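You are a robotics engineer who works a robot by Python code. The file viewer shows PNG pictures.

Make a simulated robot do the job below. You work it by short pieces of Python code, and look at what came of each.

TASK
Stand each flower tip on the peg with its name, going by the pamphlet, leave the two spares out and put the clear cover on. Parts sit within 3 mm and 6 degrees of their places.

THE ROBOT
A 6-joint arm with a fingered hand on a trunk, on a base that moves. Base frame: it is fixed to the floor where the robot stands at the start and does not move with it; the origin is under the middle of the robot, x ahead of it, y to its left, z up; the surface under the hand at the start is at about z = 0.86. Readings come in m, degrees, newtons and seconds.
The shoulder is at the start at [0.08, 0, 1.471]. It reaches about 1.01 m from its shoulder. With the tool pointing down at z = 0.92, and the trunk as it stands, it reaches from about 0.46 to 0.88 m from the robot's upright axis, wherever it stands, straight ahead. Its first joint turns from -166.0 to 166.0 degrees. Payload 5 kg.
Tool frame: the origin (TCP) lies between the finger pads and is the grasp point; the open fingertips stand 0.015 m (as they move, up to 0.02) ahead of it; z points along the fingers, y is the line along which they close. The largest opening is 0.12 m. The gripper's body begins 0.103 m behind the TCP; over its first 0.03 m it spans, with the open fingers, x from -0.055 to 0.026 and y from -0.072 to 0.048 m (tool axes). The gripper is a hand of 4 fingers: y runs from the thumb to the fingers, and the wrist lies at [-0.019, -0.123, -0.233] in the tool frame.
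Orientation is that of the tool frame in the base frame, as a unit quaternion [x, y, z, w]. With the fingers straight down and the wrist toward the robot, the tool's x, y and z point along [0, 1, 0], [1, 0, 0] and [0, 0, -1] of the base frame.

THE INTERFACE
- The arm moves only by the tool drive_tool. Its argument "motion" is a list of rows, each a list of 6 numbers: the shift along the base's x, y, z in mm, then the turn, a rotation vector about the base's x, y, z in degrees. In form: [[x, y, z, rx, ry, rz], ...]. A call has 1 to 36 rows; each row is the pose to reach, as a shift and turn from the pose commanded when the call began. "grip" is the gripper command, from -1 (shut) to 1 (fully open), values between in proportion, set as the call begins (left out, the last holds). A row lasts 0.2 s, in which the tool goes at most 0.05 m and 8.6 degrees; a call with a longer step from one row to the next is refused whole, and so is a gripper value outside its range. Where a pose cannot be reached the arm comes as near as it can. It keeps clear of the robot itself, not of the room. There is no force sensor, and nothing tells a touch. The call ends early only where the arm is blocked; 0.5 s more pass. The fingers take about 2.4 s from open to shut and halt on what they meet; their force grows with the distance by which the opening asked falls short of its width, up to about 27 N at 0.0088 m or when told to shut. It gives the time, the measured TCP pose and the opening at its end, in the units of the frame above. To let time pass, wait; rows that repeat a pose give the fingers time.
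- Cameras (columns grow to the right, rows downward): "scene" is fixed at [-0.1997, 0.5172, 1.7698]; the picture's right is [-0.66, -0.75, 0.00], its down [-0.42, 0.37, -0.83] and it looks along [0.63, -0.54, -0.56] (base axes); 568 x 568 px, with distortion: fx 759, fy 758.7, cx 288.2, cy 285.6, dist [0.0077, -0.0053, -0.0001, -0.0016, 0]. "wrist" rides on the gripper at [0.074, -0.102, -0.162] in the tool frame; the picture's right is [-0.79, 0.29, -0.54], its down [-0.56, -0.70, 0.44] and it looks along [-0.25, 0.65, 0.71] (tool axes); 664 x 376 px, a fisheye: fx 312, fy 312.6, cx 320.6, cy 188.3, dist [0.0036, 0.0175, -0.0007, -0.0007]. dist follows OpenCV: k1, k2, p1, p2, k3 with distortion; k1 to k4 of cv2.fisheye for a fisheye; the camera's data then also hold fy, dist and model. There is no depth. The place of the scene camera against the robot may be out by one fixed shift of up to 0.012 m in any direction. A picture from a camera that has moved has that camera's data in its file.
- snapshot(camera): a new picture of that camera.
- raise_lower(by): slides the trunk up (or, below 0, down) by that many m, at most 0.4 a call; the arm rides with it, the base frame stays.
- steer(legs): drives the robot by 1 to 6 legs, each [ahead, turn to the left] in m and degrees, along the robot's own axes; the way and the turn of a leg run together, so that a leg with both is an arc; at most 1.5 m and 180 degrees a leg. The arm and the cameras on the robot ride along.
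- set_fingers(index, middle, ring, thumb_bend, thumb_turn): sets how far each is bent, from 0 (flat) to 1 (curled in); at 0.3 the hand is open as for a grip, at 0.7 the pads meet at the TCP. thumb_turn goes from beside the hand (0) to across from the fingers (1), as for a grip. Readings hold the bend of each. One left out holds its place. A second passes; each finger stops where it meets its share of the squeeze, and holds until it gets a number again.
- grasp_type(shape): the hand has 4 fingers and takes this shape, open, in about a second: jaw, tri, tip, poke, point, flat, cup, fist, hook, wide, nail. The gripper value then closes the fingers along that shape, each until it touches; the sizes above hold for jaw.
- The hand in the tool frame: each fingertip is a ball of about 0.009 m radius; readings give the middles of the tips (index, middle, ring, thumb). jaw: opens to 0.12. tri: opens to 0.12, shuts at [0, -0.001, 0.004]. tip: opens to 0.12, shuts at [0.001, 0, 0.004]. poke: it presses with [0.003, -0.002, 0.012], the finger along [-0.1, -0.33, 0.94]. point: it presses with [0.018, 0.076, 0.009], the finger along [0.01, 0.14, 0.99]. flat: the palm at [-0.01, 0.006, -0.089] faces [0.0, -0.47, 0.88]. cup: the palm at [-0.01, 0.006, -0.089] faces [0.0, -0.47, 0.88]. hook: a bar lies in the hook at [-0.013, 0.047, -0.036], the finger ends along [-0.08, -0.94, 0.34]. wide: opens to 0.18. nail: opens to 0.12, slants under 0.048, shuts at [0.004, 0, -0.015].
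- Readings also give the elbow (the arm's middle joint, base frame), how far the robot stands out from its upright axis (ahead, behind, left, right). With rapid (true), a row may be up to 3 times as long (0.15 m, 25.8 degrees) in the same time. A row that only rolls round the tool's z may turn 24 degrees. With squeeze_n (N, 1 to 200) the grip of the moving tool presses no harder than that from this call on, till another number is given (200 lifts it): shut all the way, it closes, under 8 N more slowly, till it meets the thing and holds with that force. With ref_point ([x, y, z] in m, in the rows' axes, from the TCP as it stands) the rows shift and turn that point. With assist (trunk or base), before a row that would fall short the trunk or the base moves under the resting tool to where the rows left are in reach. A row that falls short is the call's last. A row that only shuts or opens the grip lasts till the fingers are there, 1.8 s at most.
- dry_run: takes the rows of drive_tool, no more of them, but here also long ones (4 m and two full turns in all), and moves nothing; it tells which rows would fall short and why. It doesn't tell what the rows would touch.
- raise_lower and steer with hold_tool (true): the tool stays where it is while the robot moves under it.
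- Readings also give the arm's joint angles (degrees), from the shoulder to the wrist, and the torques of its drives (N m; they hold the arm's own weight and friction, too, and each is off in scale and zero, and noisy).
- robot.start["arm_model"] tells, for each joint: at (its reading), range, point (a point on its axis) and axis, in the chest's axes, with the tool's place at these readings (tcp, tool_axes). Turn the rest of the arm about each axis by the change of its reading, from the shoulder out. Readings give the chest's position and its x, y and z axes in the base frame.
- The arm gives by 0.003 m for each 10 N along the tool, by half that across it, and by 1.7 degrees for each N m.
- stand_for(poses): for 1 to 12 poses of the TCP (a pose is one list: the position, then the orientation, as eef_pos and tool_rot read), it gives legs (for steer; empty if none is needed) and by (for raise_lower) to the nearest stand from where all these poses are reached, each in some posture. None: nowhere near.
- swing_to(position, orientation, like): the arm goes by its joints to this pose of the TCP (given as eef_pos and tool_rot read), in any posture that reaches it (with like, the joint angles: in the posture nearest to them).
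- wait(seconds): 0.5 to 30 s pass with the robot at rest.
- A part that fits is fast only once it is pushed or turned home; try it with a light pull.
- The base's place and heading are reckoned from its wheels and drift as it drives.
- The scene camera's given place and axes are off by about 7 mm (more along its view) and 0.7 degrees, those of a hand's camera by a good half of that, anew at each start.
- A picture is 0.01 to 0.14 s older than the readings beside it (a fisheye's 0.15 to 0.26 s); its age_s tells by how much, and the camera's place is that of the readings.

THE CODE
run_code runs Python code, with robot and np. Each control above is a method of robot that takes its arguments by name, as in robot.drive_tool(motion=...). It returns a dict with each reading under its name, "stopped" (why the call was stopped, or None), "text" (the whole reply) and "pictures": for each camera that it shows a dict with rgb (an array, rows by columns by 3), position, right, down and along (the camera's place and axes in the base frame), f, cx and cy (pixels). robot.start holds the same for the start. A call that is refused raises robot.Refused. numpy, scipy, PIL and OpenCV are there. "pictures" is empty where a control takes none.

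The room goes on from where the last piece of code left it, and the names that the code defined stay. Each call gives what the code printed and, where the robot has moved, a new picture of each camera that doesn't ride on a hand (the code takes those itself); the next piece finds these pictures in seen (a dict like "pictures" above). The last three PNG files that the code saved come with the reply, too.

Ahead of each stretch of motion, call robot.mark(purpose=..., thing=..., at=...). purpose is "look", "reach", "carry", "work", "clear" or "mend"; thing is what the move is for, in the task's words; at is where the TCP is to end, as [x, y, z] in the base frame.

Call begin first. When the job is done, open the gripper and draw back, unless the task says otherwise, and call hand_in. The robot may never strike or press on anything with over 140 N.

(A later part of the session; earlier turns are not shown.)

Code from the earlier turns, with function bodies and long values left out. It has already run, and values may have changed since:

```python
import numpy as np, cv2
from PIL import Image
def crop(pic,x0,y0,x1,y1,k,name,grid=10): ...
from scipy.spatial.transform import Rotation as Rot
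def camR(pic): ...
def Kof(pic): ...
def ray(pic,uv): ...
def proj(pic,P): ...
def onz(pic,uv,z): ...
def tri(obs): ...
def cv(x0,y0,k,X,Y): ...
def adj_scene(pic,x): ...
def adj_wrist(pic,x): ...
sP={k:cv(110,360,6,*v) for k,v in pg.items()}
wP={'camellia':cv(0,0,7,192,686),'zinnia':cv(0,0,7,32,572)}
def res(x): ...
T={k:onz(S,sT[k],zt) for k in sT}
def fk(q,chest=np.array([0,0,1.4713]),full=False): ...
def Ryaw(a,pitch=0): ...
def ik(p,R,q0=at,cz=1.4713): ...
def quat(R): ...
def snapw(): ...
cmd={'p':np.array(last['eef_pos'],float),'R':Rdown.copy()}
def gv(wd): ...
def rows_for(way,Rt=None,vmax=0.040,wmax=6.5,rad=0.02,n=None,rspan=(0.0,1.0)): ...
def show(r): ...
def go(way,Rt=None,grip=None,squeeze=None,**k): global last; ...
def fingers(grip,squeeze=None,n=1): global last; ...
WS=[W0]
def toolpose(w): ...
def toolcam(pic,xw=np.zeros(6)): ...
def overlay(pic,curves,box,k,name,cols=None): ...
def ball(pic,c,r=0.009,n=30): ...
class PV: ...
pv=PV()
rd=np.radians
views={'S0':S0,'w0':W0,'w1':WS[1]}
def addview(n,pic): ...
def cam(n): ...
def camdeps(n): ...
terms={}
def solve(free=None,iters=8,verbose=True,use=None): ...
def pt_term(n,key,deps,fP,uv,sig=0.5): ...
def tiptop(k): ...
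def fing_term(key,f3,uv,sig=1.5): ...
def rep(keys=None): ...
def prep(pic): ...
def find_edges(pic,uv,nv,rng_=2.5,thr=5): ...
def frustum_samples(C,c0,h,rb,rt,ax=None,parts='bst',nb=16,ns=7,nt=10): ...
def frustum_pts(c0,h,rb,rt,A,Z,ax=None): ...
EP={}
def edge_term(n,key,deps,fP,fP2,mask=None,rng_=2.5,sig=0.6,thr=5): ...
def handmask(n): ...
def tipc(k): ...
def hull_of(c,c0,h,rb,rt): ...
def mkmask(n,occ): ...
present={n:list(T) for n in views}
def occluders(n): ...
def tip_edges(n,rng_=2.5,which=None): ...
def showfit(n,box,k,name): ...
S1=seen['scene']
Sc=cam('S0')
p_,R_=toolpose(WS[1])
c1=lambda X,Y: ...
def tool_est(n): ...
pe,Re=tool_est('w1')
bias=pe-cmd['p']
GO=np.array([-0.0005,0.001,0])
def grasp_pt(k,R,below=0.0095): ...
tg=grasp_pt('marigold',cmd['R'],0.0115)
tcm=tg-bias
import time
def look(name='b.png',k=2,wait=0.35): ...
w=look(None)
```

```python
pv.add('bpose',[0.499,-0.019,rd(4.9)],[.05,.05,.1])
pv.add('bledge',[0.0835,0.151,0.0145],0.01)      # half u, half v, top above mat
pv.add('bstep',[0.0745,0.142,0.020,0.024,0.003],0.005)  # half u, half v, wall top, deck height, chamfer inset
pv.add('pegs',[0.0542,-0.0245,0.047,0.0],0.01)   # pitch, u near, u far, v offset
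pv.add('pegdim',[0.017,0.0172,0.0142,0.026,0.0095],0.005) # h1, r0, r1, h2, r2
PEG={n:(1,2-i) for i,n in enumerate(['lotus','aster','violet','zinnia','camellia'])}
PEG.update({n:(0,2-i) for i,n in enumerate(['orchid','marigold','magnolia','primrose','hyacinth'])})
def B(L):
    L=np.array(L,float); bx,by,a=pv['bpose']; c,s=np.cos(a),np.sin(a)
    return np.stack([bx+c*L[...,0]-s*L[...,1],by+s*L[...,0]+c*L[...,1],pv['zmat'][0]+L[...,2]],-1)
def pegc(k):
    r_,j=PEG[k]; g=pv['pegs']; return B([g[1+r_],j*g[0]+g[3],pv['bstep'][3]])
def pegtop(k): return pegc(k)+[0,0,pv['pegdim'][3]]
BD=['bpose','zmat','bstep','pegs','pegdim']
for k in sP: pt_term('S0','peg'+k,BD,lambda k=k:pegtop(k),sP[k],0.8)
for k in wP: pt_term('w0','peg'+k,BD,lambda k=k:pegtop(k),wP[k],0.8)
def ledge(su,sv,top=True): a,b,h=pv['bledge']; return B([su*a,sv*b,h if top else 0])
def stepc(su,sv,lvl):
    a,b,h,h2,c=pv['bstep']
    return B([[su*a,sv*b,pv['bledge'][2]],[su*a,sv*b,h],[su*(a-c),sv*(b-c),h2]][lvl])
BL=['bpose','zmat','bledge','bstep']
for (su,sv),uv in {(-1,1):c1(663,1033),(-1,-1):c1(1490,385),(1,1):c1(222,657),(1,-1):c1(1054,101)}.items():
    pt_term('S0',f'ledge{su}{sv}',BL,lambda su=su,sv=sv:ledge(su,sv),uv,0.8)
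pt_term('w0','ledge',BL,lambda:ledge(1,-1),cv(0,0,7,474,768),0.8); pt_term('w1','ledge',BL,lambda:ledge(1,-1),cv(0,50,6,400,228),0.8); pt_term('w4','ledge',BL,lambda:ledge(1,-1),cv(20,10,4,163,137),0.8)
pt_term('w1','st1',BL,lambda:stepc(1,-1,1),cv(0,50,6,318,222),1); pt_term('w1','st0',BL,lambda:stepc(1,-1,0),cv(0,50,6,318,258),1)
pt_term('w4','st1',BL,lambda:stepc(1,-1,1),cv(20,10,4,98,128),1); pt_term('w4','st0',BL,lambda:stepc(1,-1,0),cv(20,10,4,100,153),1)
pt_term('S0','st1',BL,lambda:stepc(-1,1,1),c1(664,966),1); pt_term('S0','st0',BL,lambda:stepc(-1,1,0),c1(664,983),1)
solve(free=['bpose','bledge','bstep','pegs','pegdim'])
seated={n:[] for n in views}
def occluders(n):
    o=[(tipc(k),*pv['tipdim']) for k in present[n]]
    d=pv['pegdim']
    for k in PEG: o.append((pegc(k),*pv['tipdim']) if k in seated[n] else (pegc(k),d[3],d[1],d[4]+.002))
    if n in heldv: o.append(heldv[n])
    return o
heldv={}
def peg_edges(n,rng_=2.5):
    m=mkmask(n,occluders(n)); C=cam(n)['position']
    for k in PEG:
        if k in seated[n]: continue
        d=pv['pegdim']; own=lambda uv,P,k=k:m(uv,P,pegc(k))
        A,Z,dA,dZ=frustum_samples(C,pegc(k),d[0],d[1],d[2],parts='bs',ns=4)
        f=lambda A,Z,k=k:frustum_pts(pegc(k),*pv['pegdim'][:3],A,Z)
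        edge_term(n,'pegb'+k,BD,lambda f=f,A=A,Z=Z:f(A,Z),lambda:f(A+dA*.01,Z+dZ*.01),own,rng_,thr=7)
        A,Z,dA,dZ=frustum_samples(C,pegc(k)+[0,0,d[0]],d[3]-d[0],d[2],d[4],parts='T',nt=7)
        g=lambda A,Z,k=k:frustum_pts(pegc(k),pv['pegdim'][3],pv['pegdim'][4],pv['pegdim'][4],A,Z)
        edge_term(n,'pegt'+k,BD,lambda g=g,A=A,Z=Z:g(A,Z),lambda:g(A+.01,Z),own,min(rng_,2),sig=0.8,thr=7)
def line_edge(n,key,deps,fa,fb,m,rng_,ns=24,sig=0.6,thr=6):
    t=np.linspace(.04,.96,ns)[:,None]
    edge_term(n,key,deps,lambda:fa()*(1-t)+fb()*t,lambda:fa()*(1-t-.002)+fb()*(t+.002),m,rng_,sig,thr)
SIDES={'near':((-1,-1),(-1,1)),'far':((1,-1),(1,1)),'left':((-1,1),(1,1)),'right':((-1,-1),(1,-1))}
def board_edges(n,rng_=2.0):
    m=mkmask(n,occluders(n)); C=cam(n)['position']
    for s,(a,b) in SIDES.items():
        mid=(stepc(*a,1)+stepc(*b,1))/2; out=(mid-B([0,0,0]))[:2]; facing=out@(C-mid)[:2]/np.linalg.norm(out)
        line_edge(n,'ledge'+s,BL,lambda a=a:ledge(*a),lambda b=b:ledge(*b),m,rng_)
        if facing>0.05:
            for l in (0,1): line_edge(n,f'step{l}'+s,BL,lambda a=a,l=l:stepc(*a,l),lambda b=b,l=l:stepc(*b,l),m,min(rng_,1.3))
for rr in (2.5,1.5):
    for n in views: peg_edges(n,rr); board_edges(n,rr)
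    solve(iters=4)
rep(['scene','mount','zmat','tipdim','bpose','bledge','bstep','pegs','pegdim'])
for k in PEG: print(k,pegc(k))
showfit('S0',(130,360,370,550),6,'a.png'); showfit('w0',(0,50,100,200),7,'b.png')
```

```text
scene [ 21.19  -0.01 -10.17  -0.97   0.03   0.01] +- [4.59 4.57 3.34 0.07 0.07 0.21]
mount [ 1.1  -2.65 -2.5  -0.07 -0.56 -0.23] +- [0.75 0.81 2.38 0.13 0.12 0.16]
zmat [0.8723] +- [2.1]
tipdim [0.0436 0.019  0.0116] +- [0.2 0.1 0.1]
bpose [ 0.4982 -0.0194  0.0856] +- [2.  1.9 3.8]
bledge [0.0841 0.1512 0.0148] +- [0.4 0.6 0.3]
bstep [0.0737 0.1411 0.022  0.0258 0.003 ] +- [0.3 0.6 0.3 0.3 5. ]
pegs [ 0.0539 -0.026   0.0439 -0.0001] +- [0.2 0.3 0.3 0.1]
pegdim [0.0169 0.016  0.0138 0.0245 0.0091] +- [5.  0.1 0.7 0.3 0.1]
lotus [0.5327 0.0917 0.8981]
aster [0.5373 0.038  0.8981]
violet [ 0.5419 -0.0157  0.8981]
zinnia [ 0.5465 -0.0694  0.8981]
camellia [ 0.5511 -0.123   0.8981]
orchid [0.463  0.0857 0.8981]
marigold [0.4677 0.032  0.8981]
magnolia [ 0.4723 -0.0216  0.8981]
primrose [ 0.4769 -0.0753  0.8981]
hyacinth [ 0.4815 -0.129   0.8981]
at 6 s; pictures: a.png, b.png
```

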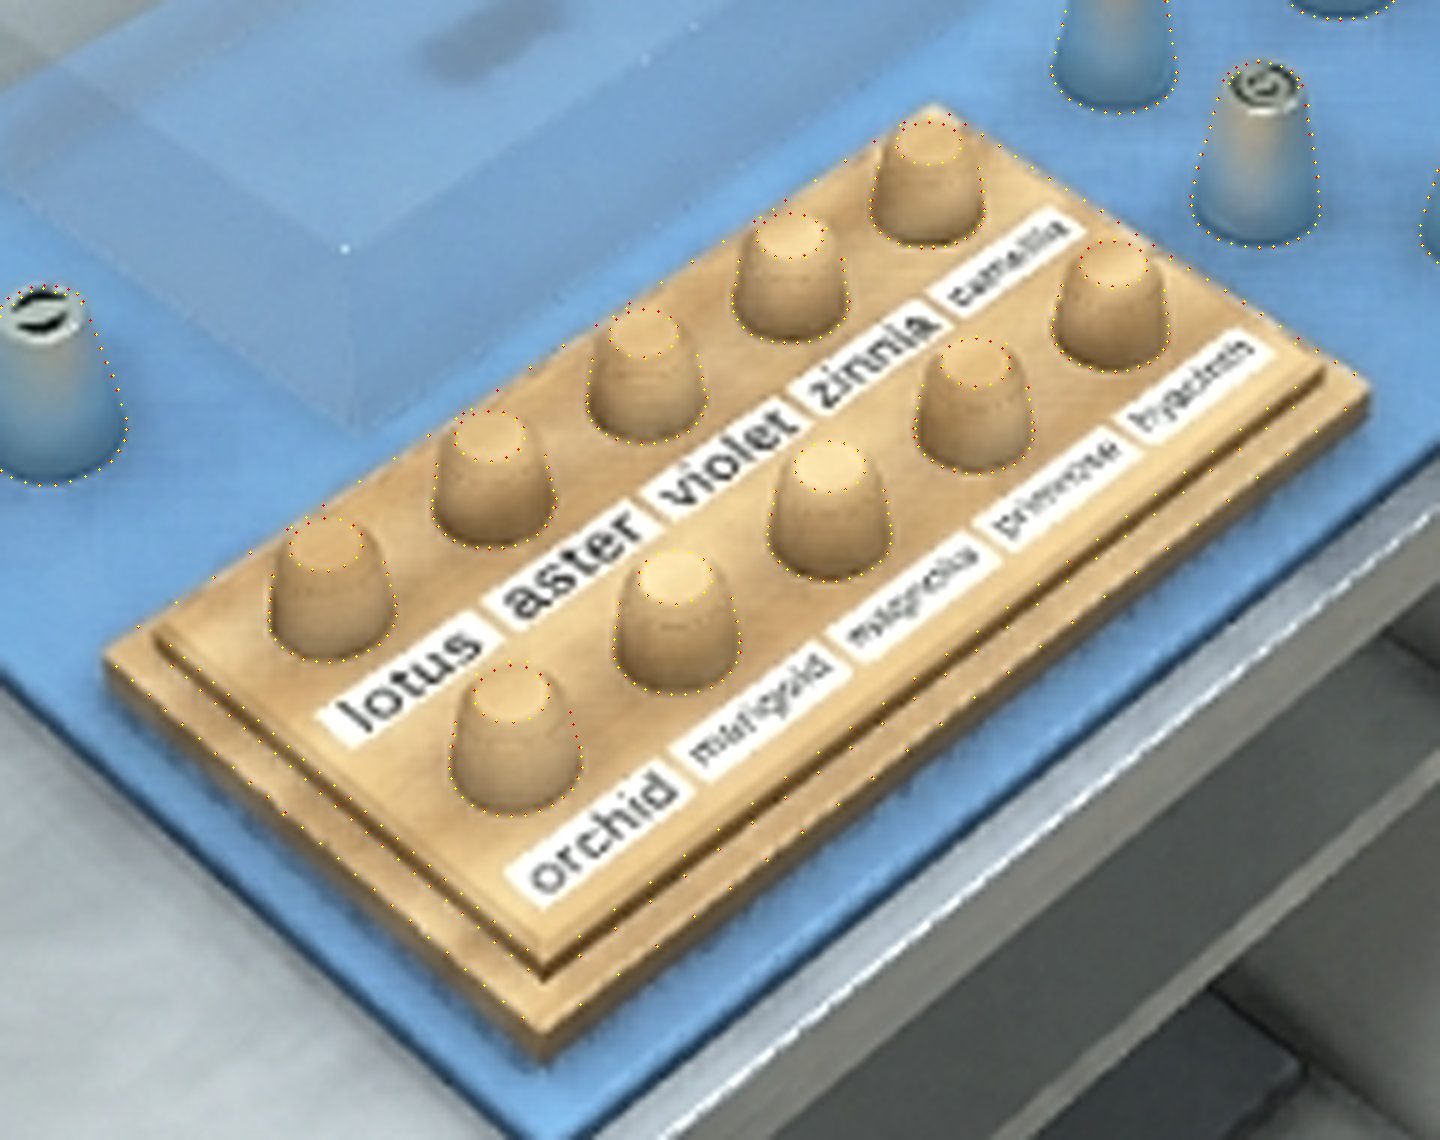

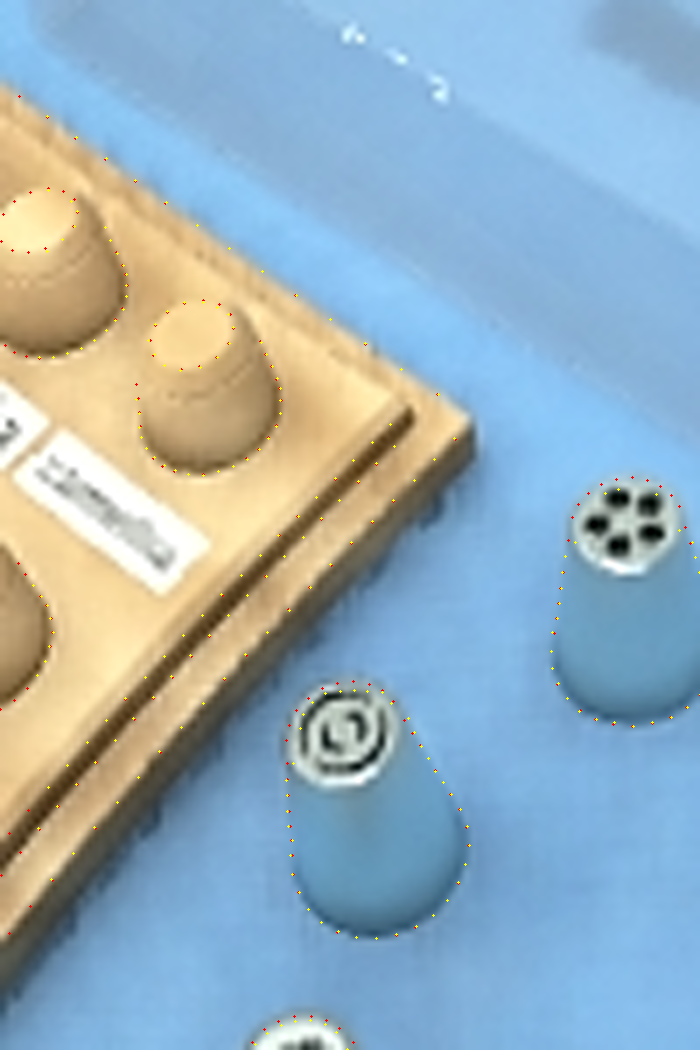

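```python
bias=tool_est('w4')[0]-cmd['p']
pe,Re=tool_est('w4')
hold_off=np.array([0,0.0003,pe[2]-pv['zmat'][0]])   # foot of the held tip in the tool frame
Rp=Ryaw(4.9)
seat=pegc('marigold')-Rp@hold_off
print(hold_off,seat)
robot.mark(purpose='carry',thing='marigold tip',at=[float(a) for a in seat])
c0=cmd['p'].copy(); h=seat-bias
r=go([[c0[0],c0[1],0.985],[h[0],h[1],0.985],[h[0],h[1],h[2]+0.036]],Rp,rad=0.03,rspan=(0.2,0.9),vmax=0.045)
w=look('b.png')
```

```text
[0.     0.0003 0.0306] [0.4674 0.032  0.9287]
t 10.1 pos [0.4694, 0.0306, 0.9634] err mm [-0.5 -0.6 -1.2] rot err [ 0.08 -0.08 -0.12] w 0.0215 stopped None 
  tips [[0.011, 0.0185, 0.0051], [-0.0123, 0.0186, 0.0042], [-0.0327, -0.0048, -0.0769], [-0.0006, -0.0218, 0.0033]] q [-0.2, -12.0, 0.0, 131.4, 2.8, -82.5, -4.0] chest [-0.0002, 0.0001, 1.4713]
wrist picture 5
at 10 s; pictures: scene, b.png
```

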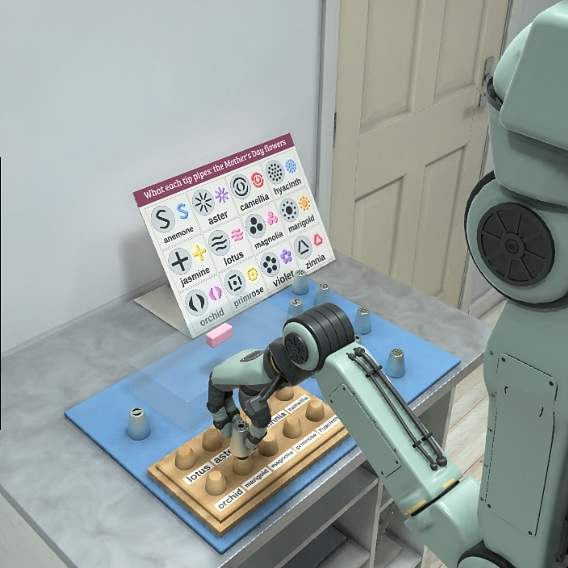

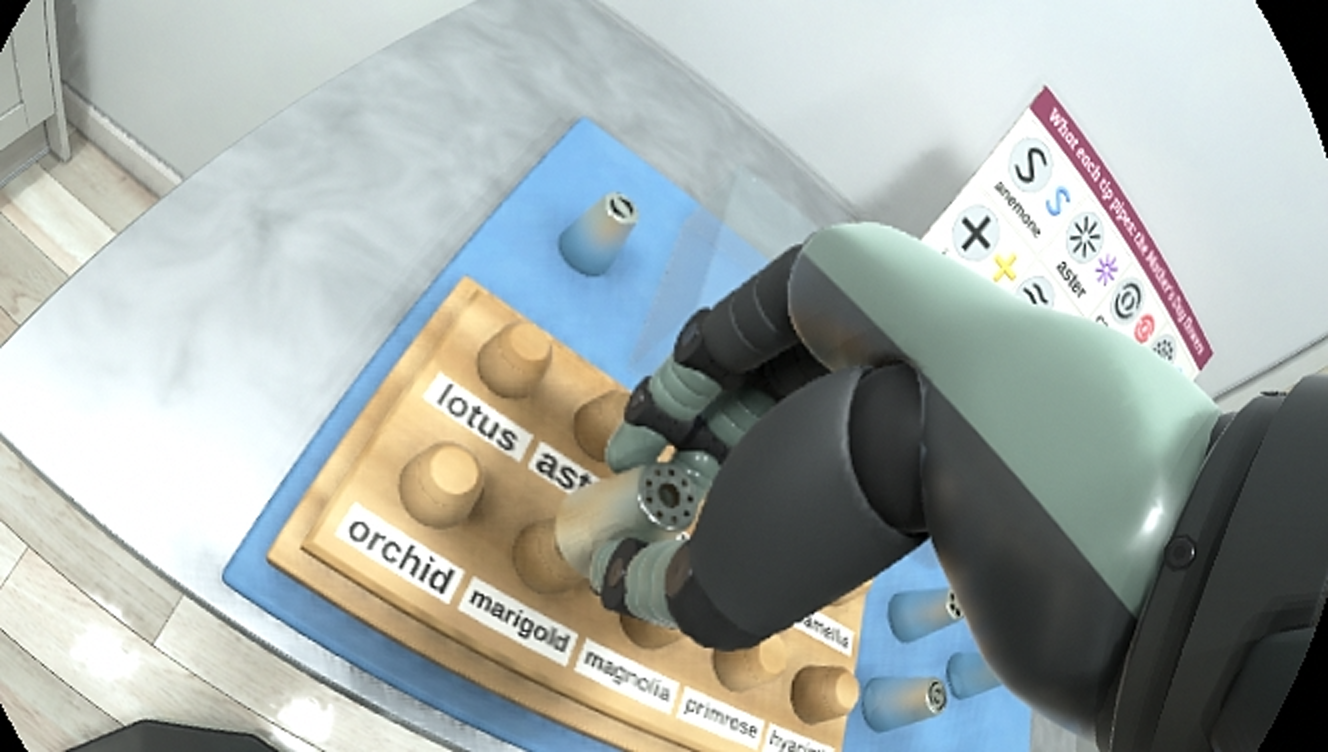

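```python
onmat=[k for k in T if k!='marigold']; placed=[]
def held_geom(n):
    v=pv['h_'+n]; pe,Re=tool_est(n)
    Rh=Re@Rot.from_rotvec([v[3],v[4],0]).as_matrix()@np.diag([1,-1,-1.])
    grip=pe+Re@np.array([v[0],v[1],0.005]); foot=grip-Rh[:,2]*(v[2]-0.005)
    return foot,Rh
def held_local(n):
    v=pv['h_'+n]; Rh=Rot.from_rotvec([v[3],v[4],0]).as_matrix()@np.diag([1,-1,-1.])
    return np.array([v[0],v[1],0.005])-Rh[:,2]*(v[2]-0.005),Rh
def fit_held(n,z0=0.0306,rngs=(3,2,1.5)):
    pic=views[n]; tcc=toolcam(pic,pv['mount'])
    pv.add('h_'+n,[0,0.0005,z0,0,0],[.0015,.001,.002,rd(4),rd(4)])
    ft=np.array(pic['fingertips']); th=proj(tcc,ft[3]); 
    for rr in rngs:
        f0,Rh=held_local(n); d=pv['tipdim']
        a=frustum_samples(tcc['position'],f0,*d,ax=Rh,parts='bsT',nb=30,ns=10,nt=16)
        P=lambda A,Z:frustum_pts(held_local(n)[0],*pv['tipdim'],A,Z,ax=held_local(n)[1])
        A,Z,dA,dZ=a; uv=proj(tcc,P(A,Z)); t=proj(tcc,P(A+dA*.01,Z+dZ*.01))-uv; t/=np.linalg.norm(t,axis=1)[:,None]; nv=np.c_[-t[:,1],t[:,0]]
        e,ok=find_edges(pic,uv,nv,rr,5)
        ok&=(np.linalg.norm(uv-th,axis=1)>17)&~((uv[:,1]>268)&(uv[:,0]>296))&(uv[:,0]<345)
        fcam=toolcam(pic,pv['mount'].copy())
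        terms[('e','held',n)]=(['h_'+n],lambda A=A[ok],Z=Z[ok],e=e[ok],nv=nv[ok]:((proj(fcam,P(A,Z))-e)*nv).sum(1)/0.6)
        solve(free=['h_'+n],iters=5)
    terms.pop(('e','held',n))
    v=pv['h_'+n]; print('held: xy',np.round(v[:2]*1000,1),'foot z',round(v[2]*1000,1),'tilt',np.round(np.degrees(v[3:]),1),'foot',np.round(held_local(n)[0]*1000,1))
    EP[(n,'held')]=(e[ok],lambda:proj(tcc,P(A,Z)))
    pv.mu[pv.ix['h_'+n]]=pv['h_'+n]
def fit_view(n,pic,held=False,glob=True,rngs=(6,4,2.5,1.5),z0=0.0306):
    addview(n,pic); present[n]=list(onmat); seated[n]=list(placed)
    if held:
        fit_held(n,z0); heldv[n]=(held_geom(n)[0],*pv['tipdim'])
    for rr in rngs:
        tip_edges(n,rr); peg_edges(n,rr); board_edges(n,min(rr,3))
        solve(free=['v_'+n],iters=3)
    if glob:
        solve(iters=3); tip_edges(n,1.5); peg_edges(n,1.5); board_edges(n,1.5); solve(iters=3)
    rs=np.concatenate([f() for k,(d,f) in terms.items() if k[0]=='e' and k[1]==n])*0.6
    print(n,'edges',len(rs),'median px',round(float(np.median(np.abs(rs))),2),'tcp-cmd mm',np.round((tool_est(n)[0]-cmd['p'])*1000,1))
fit_view('w5',w,held=True)
rep(['scene','mount','zmat','tipdim','bpose','bledge','bstep','pegs','pegdim','v_w0','v_w1','v_w4','v_w5','t_orchid'])
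print('foot - peg',(held_geom('w5')[0]-pegc('marigold'))*1000)
showfit('w5',(110,80,500,376),4,'a.png'); showfit('w5',(240,200,370,320),9,'b.png')
```

```text
held: xy [0.5 0.8] foot z 28.9 tilt [ 0.9 -0.9] foot [ 0.1  0.4 28.9]
w5 edges 263 median px 0.13 tcp-cmd mm [-1.3 -1.   1.5]
scene [16.77 -0.29 -9.81 -0.98  0.03  0.2 ] +- [2.7  2.24 2.28 0.06 0.07 0.11]
mount [ 1.24 -2.2  -2.32  0.02 -0.59 -0.35] +- [0.65 0.65 2.25 0.09 0.09 0.1 ]
zmat [0.871] +- [1.9]
tipdim [0.0437 0.0191 0.0116] +- [0.2 0.1 0.1]
bpose [ 0.497  -0.0188  0.089 ] +- [1.7 1.1 2. ]
bledge [0.0842 0.1515 0.0148] +- [0.2 0.3 0.2]
bstep [0.074  0.1414 0.0222 0.0258 0.003 ] +- [0.2 0.3 0.3 0.2 5. ]
pegs [ 0.054  -0.026   0.044  -0.0001] +- [0.1 0.2 0.2 0.1]
pegdim [0.0166 0.0161 0.0138 0.0246 0.009 ] +- [4.9 0.1 0.7 0.2 0.1]
v_w0 [ 0.21 -0.62  0.32 -0.04  0.12 -0.  ] +- [0.65 0.68 0.61 0.07 0.07 0.06]
v_w1 [-1.48  0.7   1.09 -0.01  0.08  0.24] +- [0.6  0.64 0.55 0.08 0.08 0.06]
v_w4 [-0.39  0.62 -1.16  0.07 -0.05 -0.03] +- [0.58 0.57 0.54 0.07 0.07 0.06]
v_w5 [ 0.29 -0.12  0.69 -0.02 -0.06 -0.04] +- [0.74 0.74 0.56 0.08 0.08 0.07]
t_orchid [0.6558 0.1   ] +- [1.9 1.2]
foot - peg [ 2.7277 -2.4004 40.3975]
at 10 s; pictures: a.png, b.png
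```

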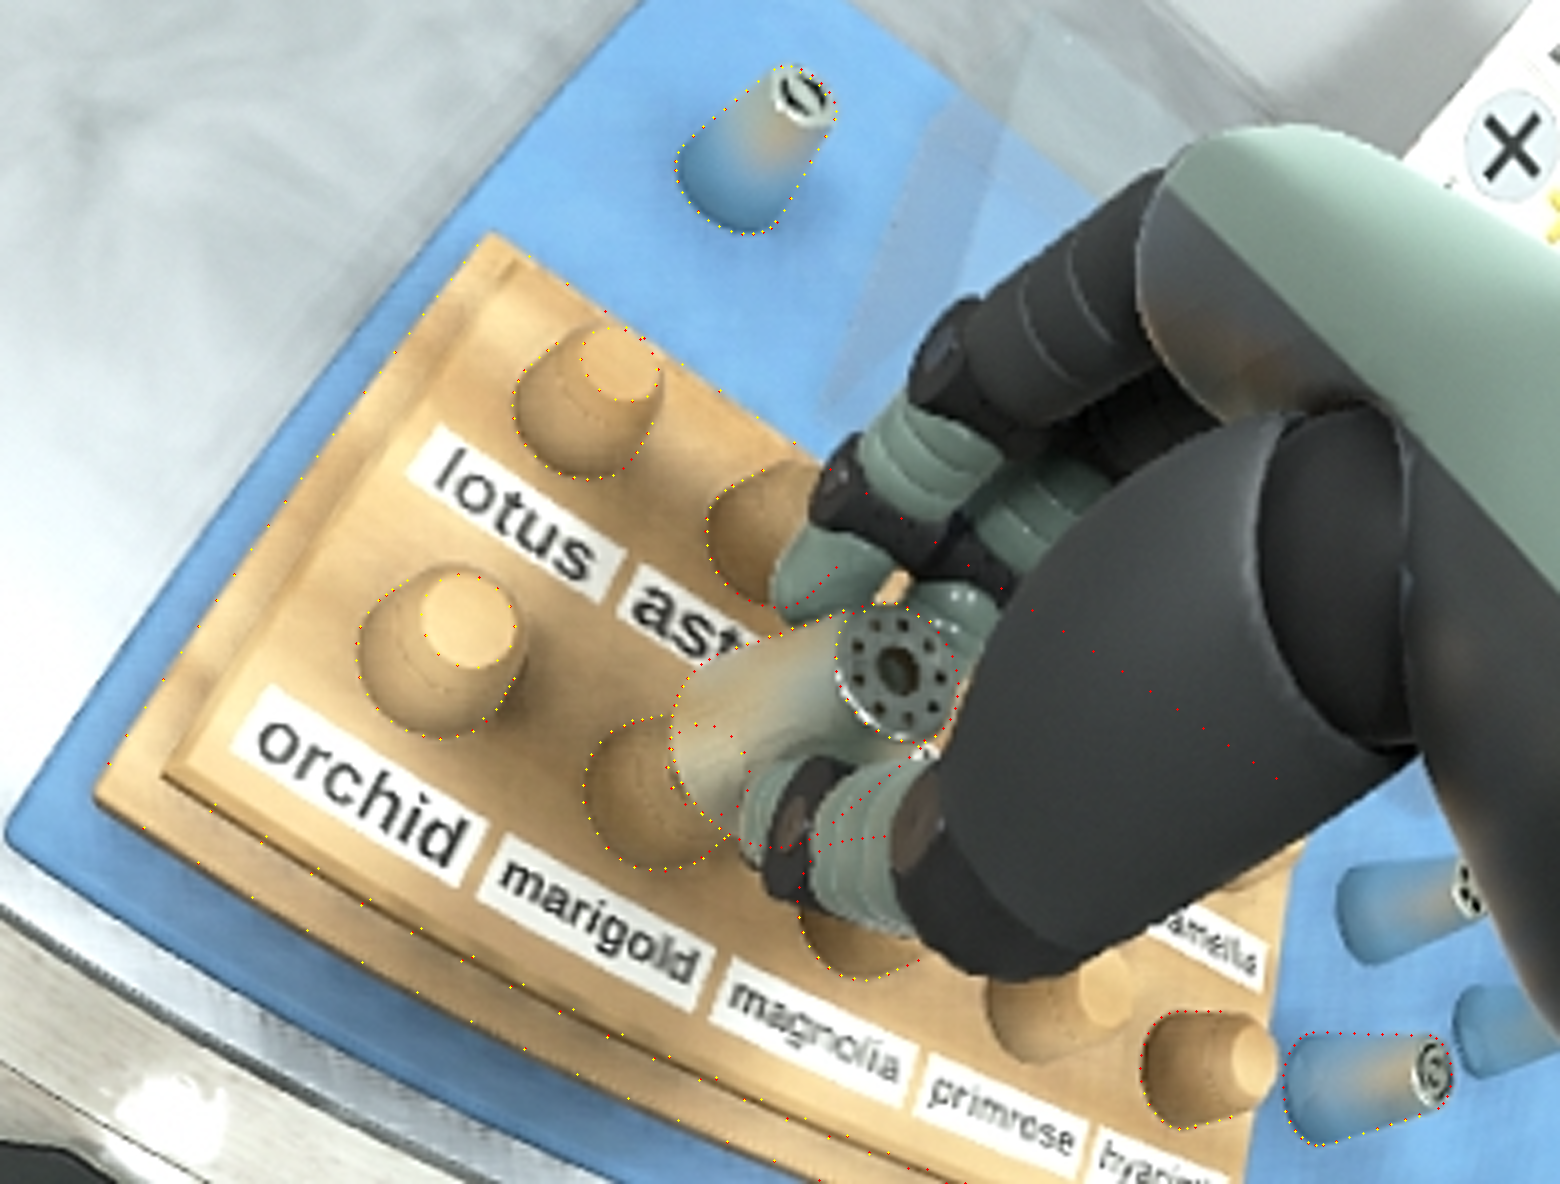

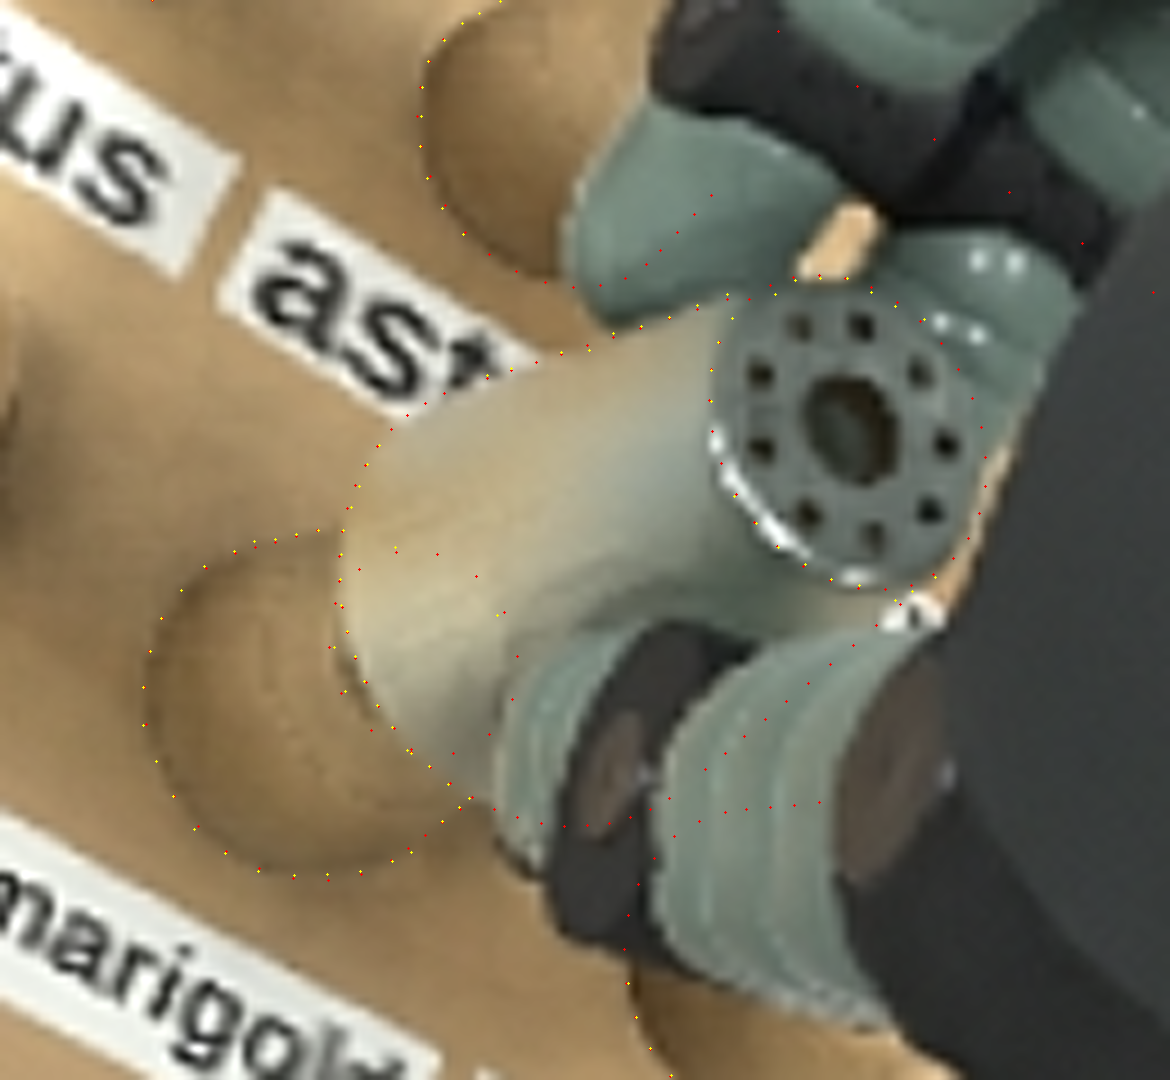

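```python
c0=cmd['p'].copy(); d=np.array([-0.0032,0.0027,-0.0385])
r=go([c0+[d[0],d[1],-0.012],c0+d],n=6,rad=0.006)
w=look('b.png'); placed.append('marigold')
fit_view('w6',w,held=True)
print('foot - peg',(held_geom('w6')[0]-pegc('marigold'))*1000)
showfit('w6',(240,200,370,320),9,'a.png')
```

```text
t 11.5 pos [0.4654, 0.0347, 0.9276] err mm [-1.3  0.8  1.5] rot err [ 0.01 -0.16 -0.28] w 0.0215 stopped None 
  tips [[0.011, 0.0185, 0.0051], [-0.0123, 0.0186, 0.0042], [-0.0327, -0.0048, -0.0769], [-0.0012, -0.0218, 0.0025]] q [-1.0, -14.5, 0.0, 126.8, 2.3, -75.3, -3.5] chest [-0.0005, -0.0002, 1.4714]
wrist picture 6
held: xy [0.2 1. ] foot z 28.8 tilt [ 0.6 -1.4] foot [-0.4  0.8 28.8]
w6 edges 215 median px 0.1 tcp-cmd mm [-0.3 -0.3  3.4]
foot - peg [0.4064 0.6112 4.6778]
at 12 s; pictures: scene, b.png, a.png
```

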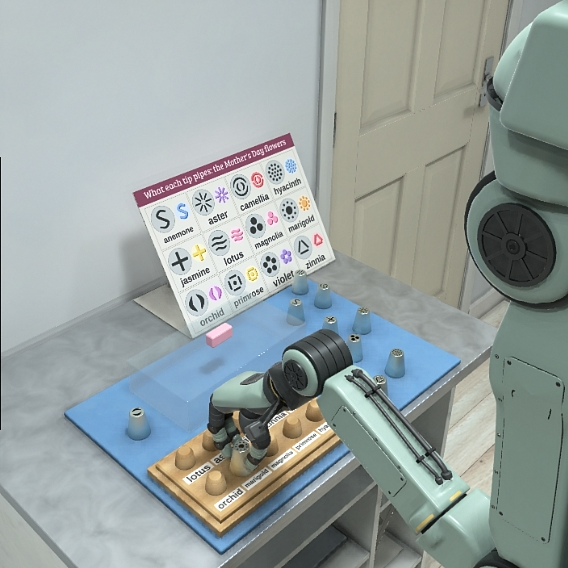

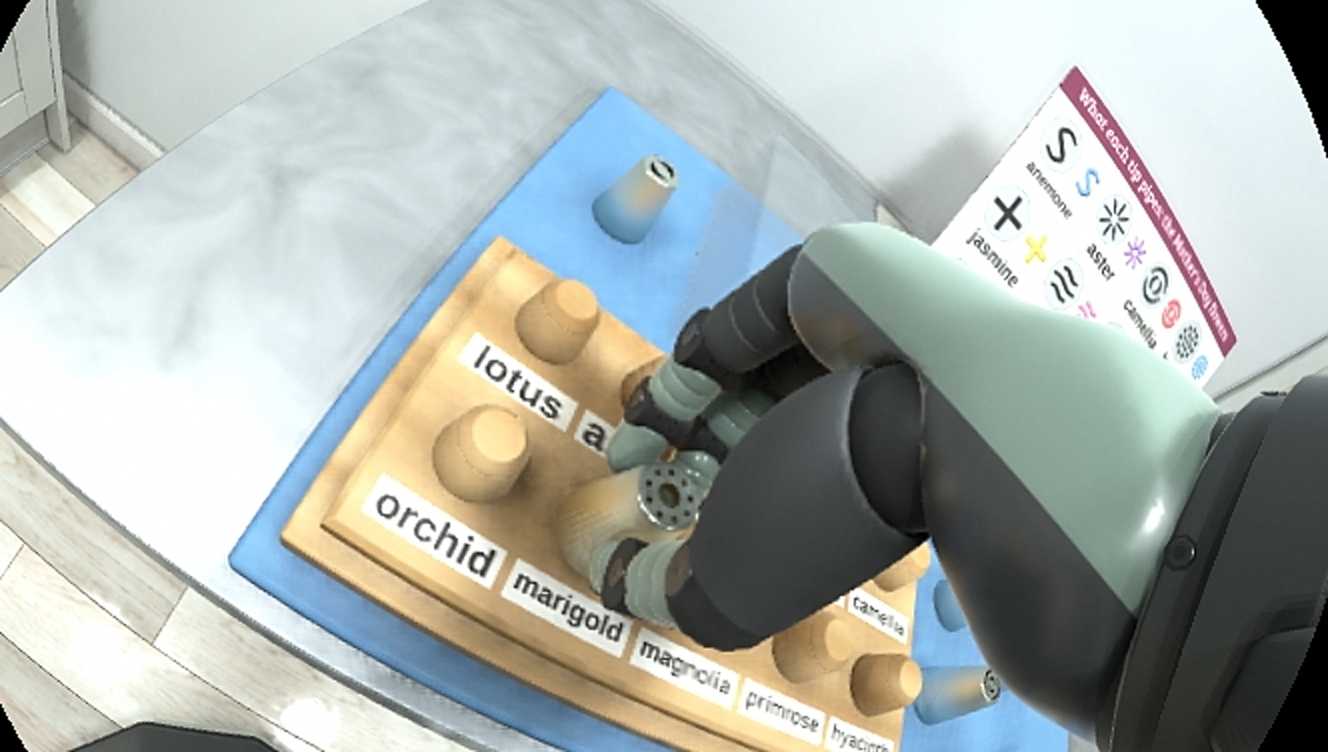

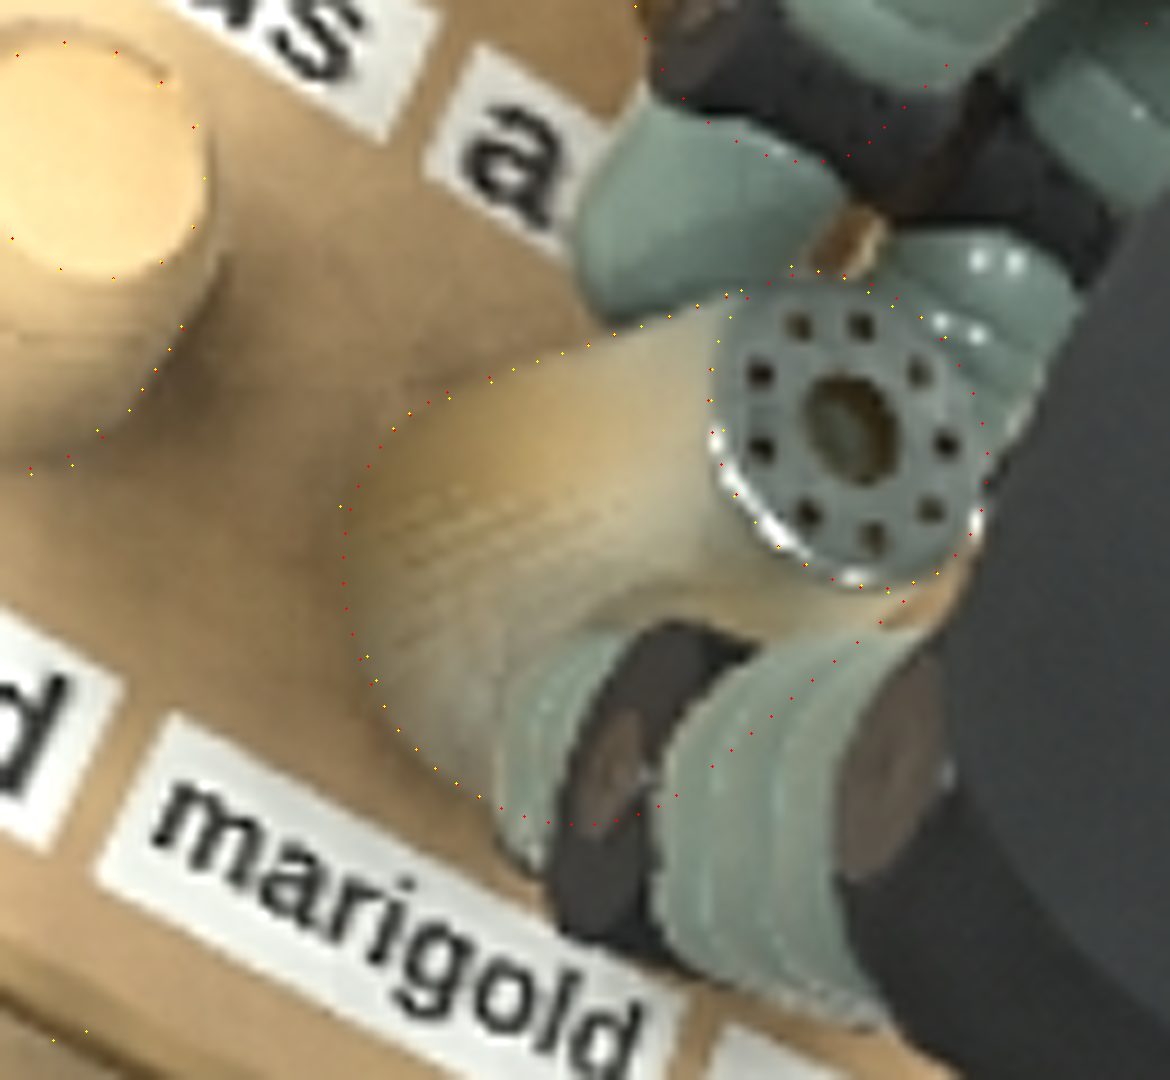

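```python
c0=cmd['p'].copy()
r=go([c0+[0,0,-0.003]],n=2)
robot.mark(purpose='clear',thing='marigold tip',at=[float(a) for a in c0+[0,0,0.05]])
r=fingers(gv(0.044))
w=look('b.png')
pe,Re=tool_est('w1')
for nm,a,b in [('idx DIP',cv(260,170,7,455,100),cv(385,235,10,178,738)),('thumb IP',cv(260,170,7,290,945),cv(385,235,10,483,945)),('thumb MP',cv(260,170,7,540,880),cv(385,235,10,510,778)),('idx PIP',cv(0,0,2,699,312),cv(385,235,10,160,578))]:
    P,e=tri([(cam('w1'),a),(cam('S0'),b)]); print(nm,Re.T@(P-pe),e)
crop(w,240,200,370,320,9,'a.png')
```

```text
t 12.1 pos [0.4651, 0.0349, 0.927] err mm [-1.6  1.   3.9] rot err [ 0.1  -0.4  -0.12] w 0.0219 stopped None 
  tips [[0.011, 0.0185, 0.0051], [-0.0123, 0.0186, 0.0042], [-0.0327, -0.0048, -0.0769], [-0.0002, -0.0215, 0.0029]] q [-1.1, -14.6, 0.0, 126.7, 2.3, -74.8, -3.5] chest [-0.0013, 0.0002, 1.4707]
t 13.6 pos [0.4662, 0.0354, 0.9236] err mm [-0.5  1.5  0.5] rot err [ 0.01 -0.16 -0.28] w 0.0437 stopped None 
  tips [[0.0113, 0.0307, 0.0045], [-0.0111, 0.0311, 0.0035], [-0.0327, -0.0081, -0.0663], [0.0, -0.0314, 0.0044]] q [-1.1, -14.8, 0.0, 126.4, 2.3, -74.6, -3.5] chest [0.0003, 0.0003, 1.4704]
wrist picture 7
idx DIP [ 0.0202  0.0448 -0.0083] [np.float64(0.0013442117554274126), np.float64(0.0013442117554274976)]
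thumb IP [ 0.0105 -0.0441 -0.0184] [np.float64(0.0005721487361305156), np.float64(0.0005721487361303782)]
thumb MP [ 0.0132 -0.0477 -0.057 ] [np.float64(0.0001821202207272484), np.float64(0.00018212022072756947)]
idx PIP [ 0.0233  0.0501 -0.0398] [np.float64(6.236768578116666e-05), np.float64(6.236768578118551e-05)]
at 14 s; pictures: scene, b.png, a.png
```

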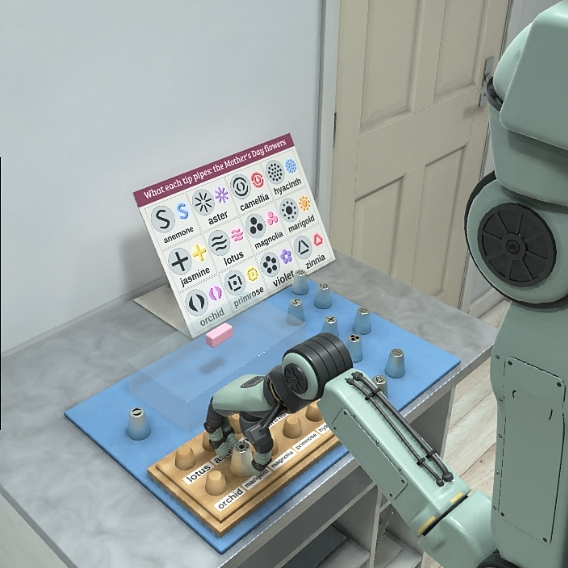

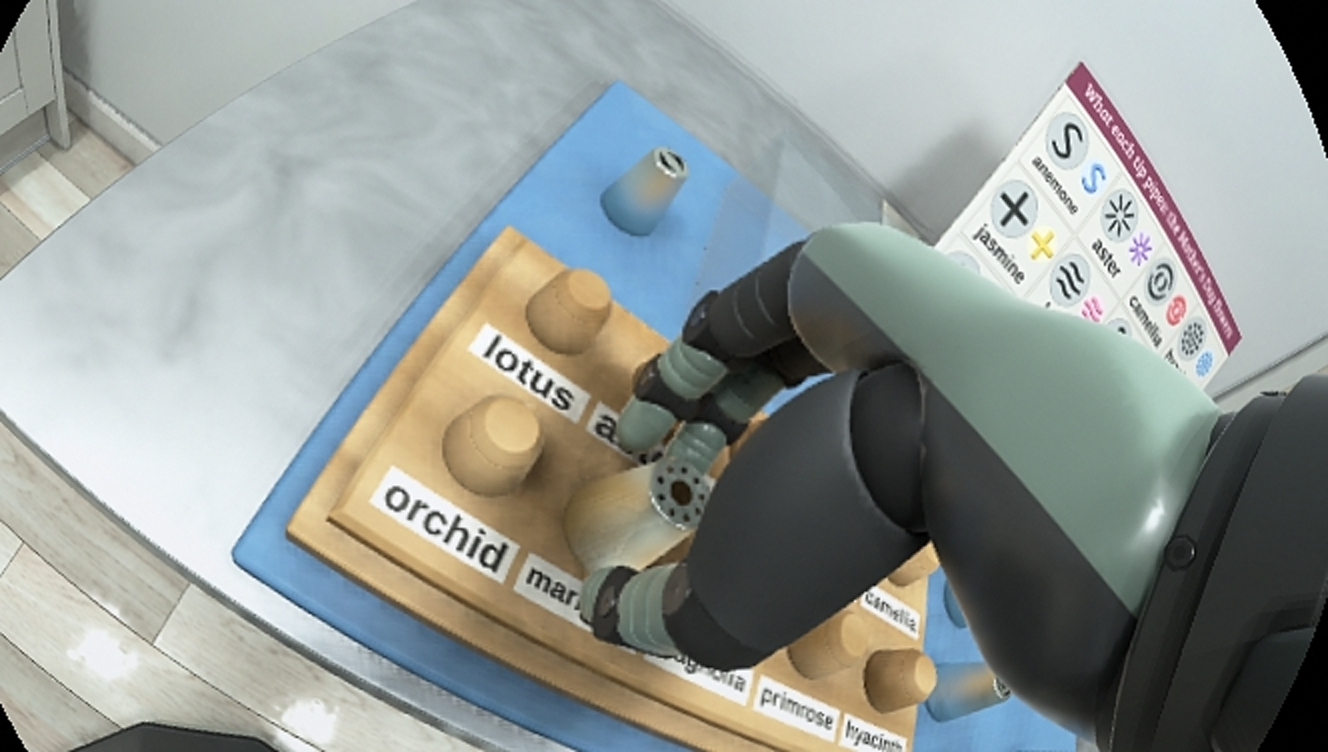

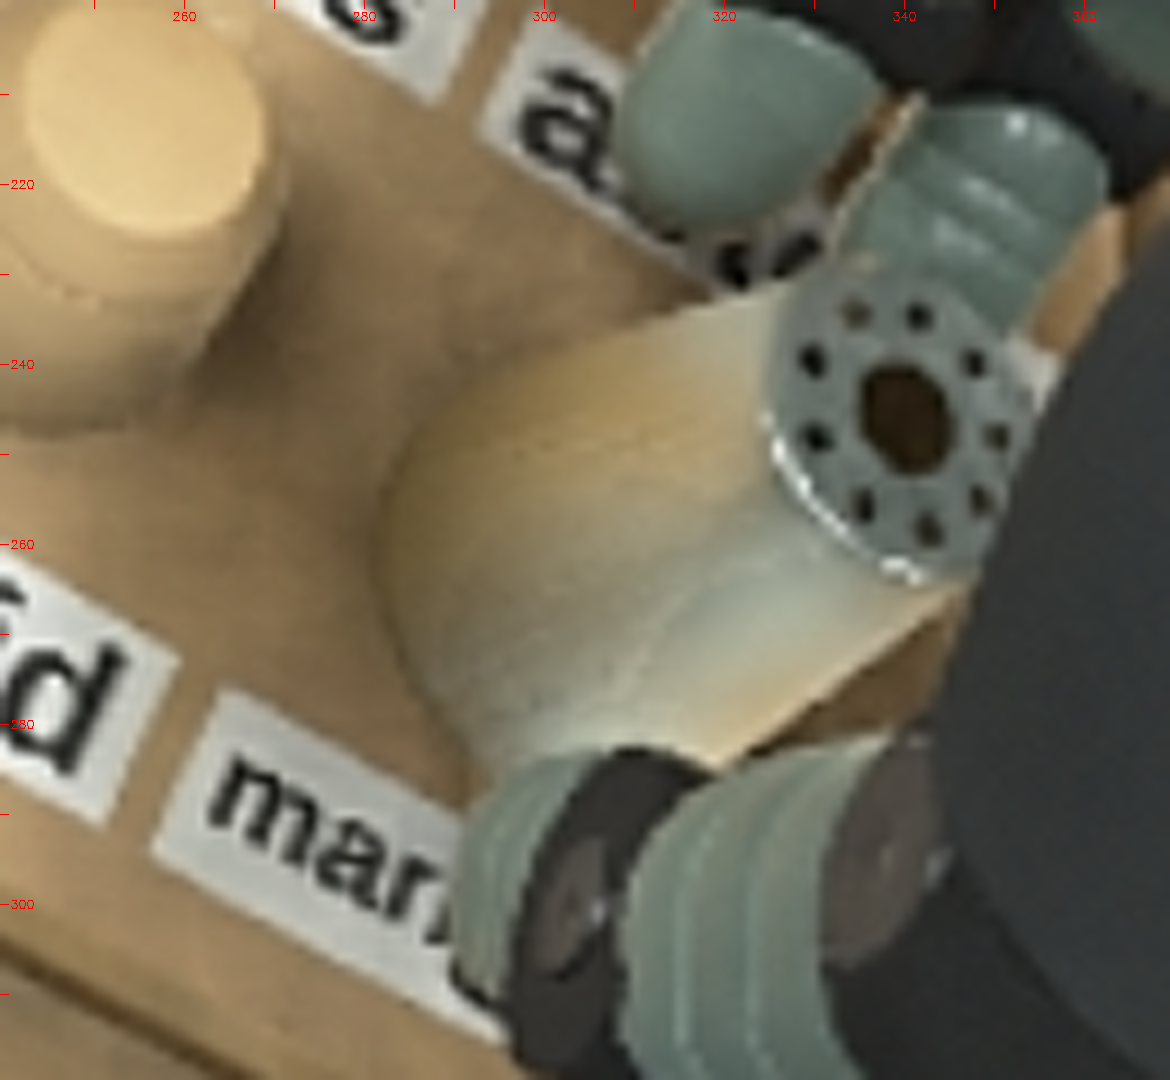

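```python
fit_view('w7',w)
def check_seated(k,ns,rngs=(3,2,1.5),show=True):
    nm='s_'+k; pv.add(nm,[0,0,0],[.003,.003,.004]); 
    for rr in rngs:
        for n in ns:
            m=mkmask(n,occluders(n)); c0=lambda k=k:pegc(k)+pv['s_'+k]
            A,Z,dA,dZ=frustum_samples(cam(n)['position'],c0(),*pv['tipdim'],parts='bst',nb=24,ns=10,nt=14)
            edge_term(n,'seat'+k,[nm],lambda A=A,Z=Z:frustum_pts(c0(),*pv['tipdim'],A,Z),lambda:frustum_pts(c0(),*pv['tipdim'],A+dA*.01,Z+dZ*.01),lambda uv,P:m(uv,P,pegc(k)),rr,thr=4)
        solve(free=[nm],iters=4)
    for n in ns: terms.pop(('e',n,'seat'+k),None)
    if show: print(k,'seated offset mm',np.round(pv[nm]*1000,1),'+-',np.round(pv.sd[pv.ix[nm]]*1000,1))
check_seated('marigold',['w7'])
print('top centre seen vs model',cv(240,200,9,905,420),proj(cam('w7'),pegc('marigold')+[0,0,pv['tipdim'][0]]), 'on peg axis z:',[ (dz,np.round(proj(cam('w7'),pegc('marigold')+[0,0,pv['tipdim'][0]+dz]),1)) for dz in (0.002,0.004)])
showfit('w7',(240,200,370,320),9,'a.png')
rep(['mount','zmat','tipdim','bpose','bstep','v_w0','v_w1','v_w4','v_w5','v_w6','v_w7'])
def finger_pts(wd):
    a=wd/2+0.009; o=[]
    for xs in (0.0112,-0.0118):
        for t in np.linspace(0,1,4): o.append((np.array([xs,a+t*0.012,0.0045-t*0.014]),0.009+0.002*t))
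        for t in (0.5,1): o.append((np.array([xs,a+0.012+t*0.008,-0.0095-t*0.03]),0.011))
    for t in np.linspace(0,1,4): o.append((np.array([0,-a-t*0.011,0.004-t*0.022]),0.0095+0.003*t))
    for t in (0.5,1): o.append((np.array([0,-a-0.011-t*0.005,-0.018-t*0.038]),0.013))
    return o
def clearance(tcp,R,wd,others):
    h,rb,rt=pv['tipdim']; best=(1,None)
    for q,rr in finger_pts(wd):
        P=tcp+R@q
        for nm,c in others:
            z=np.linspace(0,h,12); rad=rb+(rt-rb)*z/h; D=np.linalg.norm((P-c)[:2])
            d=np.min(np.hypot(np.maximum(D-rad,0),P[2]-c[2]-z))-rr
            if d<best[0]: best=(d,nm)
    return round(best[0]*1000),best[1]
for k in onmat:
    if k in PEG:
        print(k,[(yw,clearance(grasp_pt(k,Ryaw(yw),0.012),Ryaw(yw),0.046,[(o,tipc(o)) for o in onmat if o!=k])) for yw in (-45,-30,-15,0,15)])
print([(yw,clearance(pegc('violet')+[0,0,.031],Ryaw(yw),0.042,[(o,pegc(o)) for o in PEG if o!='violet'])) for yw in (-25,-16,-5,5)])
```

```text
w7 edges 200 median px 0.09 tcp-cmd mm [-1.6  0.6 -0.3]
marigold seated offset mm [-0.2  1.   0.2] +- [1.5 0.7 2.8]
top centre seen vs model [340.1111 246.2222] [339.8829 247.4781] on peg axis z: [(0.002, array([341.8, 246.5])), (0.004, array([343.7, 245.5]))]
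mount [ 0.98 -2.42 -2.31 -0.02 -0.53 -0.29] +- [0. 0. 0. 0. 0. 0.]
zmat [0.8704] +- [0.]
tipdim [0.0436 0.0191 0.0117] +- [0. 0. 0.]
bpose [ 0.4977 -0.0189  0.0878] +- [0. 0. 0.]
bstep [0.0741 0.1414 0.0222 0.0258 0.003 ] +- [0. 0. 0. 0. 0.]
v_w0 [ 0.2  -0.65 -0.01 -0.05  0.14  0.01] +- [0. 0. 0. 0. 0. 0.]
v_w1 [-1.37  0.59  0.55 -0.01  0.08  0.26] +- [0. 0. 0. 0. 0. 0.]
v_w4 [-0.24  0.5  -1.63  0.07 -0.04 -0.01] +- [0. 0. 0. 0. 0. 0.]
v_w5 [ 0.94 -0.3   0.08 -0.02 -0.06 -0.01] +- [0. 0. 0. 0. 0. 0.]
v_w6 [-0.48  0.27  1.91  0.02  0.   -0.  ] +- [0. 0. 0. 0. 0. 0.]
v_w7 [-0.33  0.07 -0.4   0.   -0.04 -0.07] +- [0. 0. 0. 0. 0. 0.]
lotus [(-45, (27, 'primrose')), (-30, (16, 'primrose')), (-15, (6, 'primrose')), (0, (1, 'primrose')), (15, (4, 'primrose'))]
primrose [(-45, (15, 'lotus')), (-30, (5, 'lotus')), (-15, (0, 'lotus')), (0, (3, 'lotus')), (15, (0, 'lotus'))]
aster [(-45, (24, 'magnolia')), (-30, (30, 'magnolia')), (-15, (40, 'magnolia')), (0, (34, 'jasmine')), (15, (26, 'jasmine'))]
magnolia [(-45, (12, 'jasmine')), (-30, (4, 'jasmine')), (-15, (3, 'jasmine')), (0, (4, 'jasmine')), (15, (3, 'jasmine'))]
hyacinth [(-45, (23, 'zinnia')), (-30, (31, 'magnolia')), (-15, (22, 'magnolia')), (0, (17, 'magnolia')), (15, (18, 'magnolia'))]
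violet [(-45, (22, 'camellia')), (-30, (12, 'camellia')), (-15, (5, 'camellia')), (0, (5, 'camellia')), (15, (11, 'camellia'))]
camellia [(-45, (11, 'violet')), (-30, (4, 'violet')), (-15, (4, 'violet')), (0, (5, 'violet')), (15, (5, 'violet'))]
zinnia [(-45, (17, 'hyacinth')), (-30, (23, 'hyacinth')), (-15, (19, 'camellia')), (0, (8, 'camellia')), (15, (1, 'camellia'))]
orchid [(-45, (275, 'violet')), (-30, (285, 'violet')), (-15, (296, 'violet')), (0, (300, 'violet')), (15, (289, 'violet'))]
[(-25, (11, 'zinnia')), (-16, (11, 'magnolia')), (-5, (7, 'magnolia')), (5, (6, 'magnolia'))]
at 14 s; pictures: a.png
```

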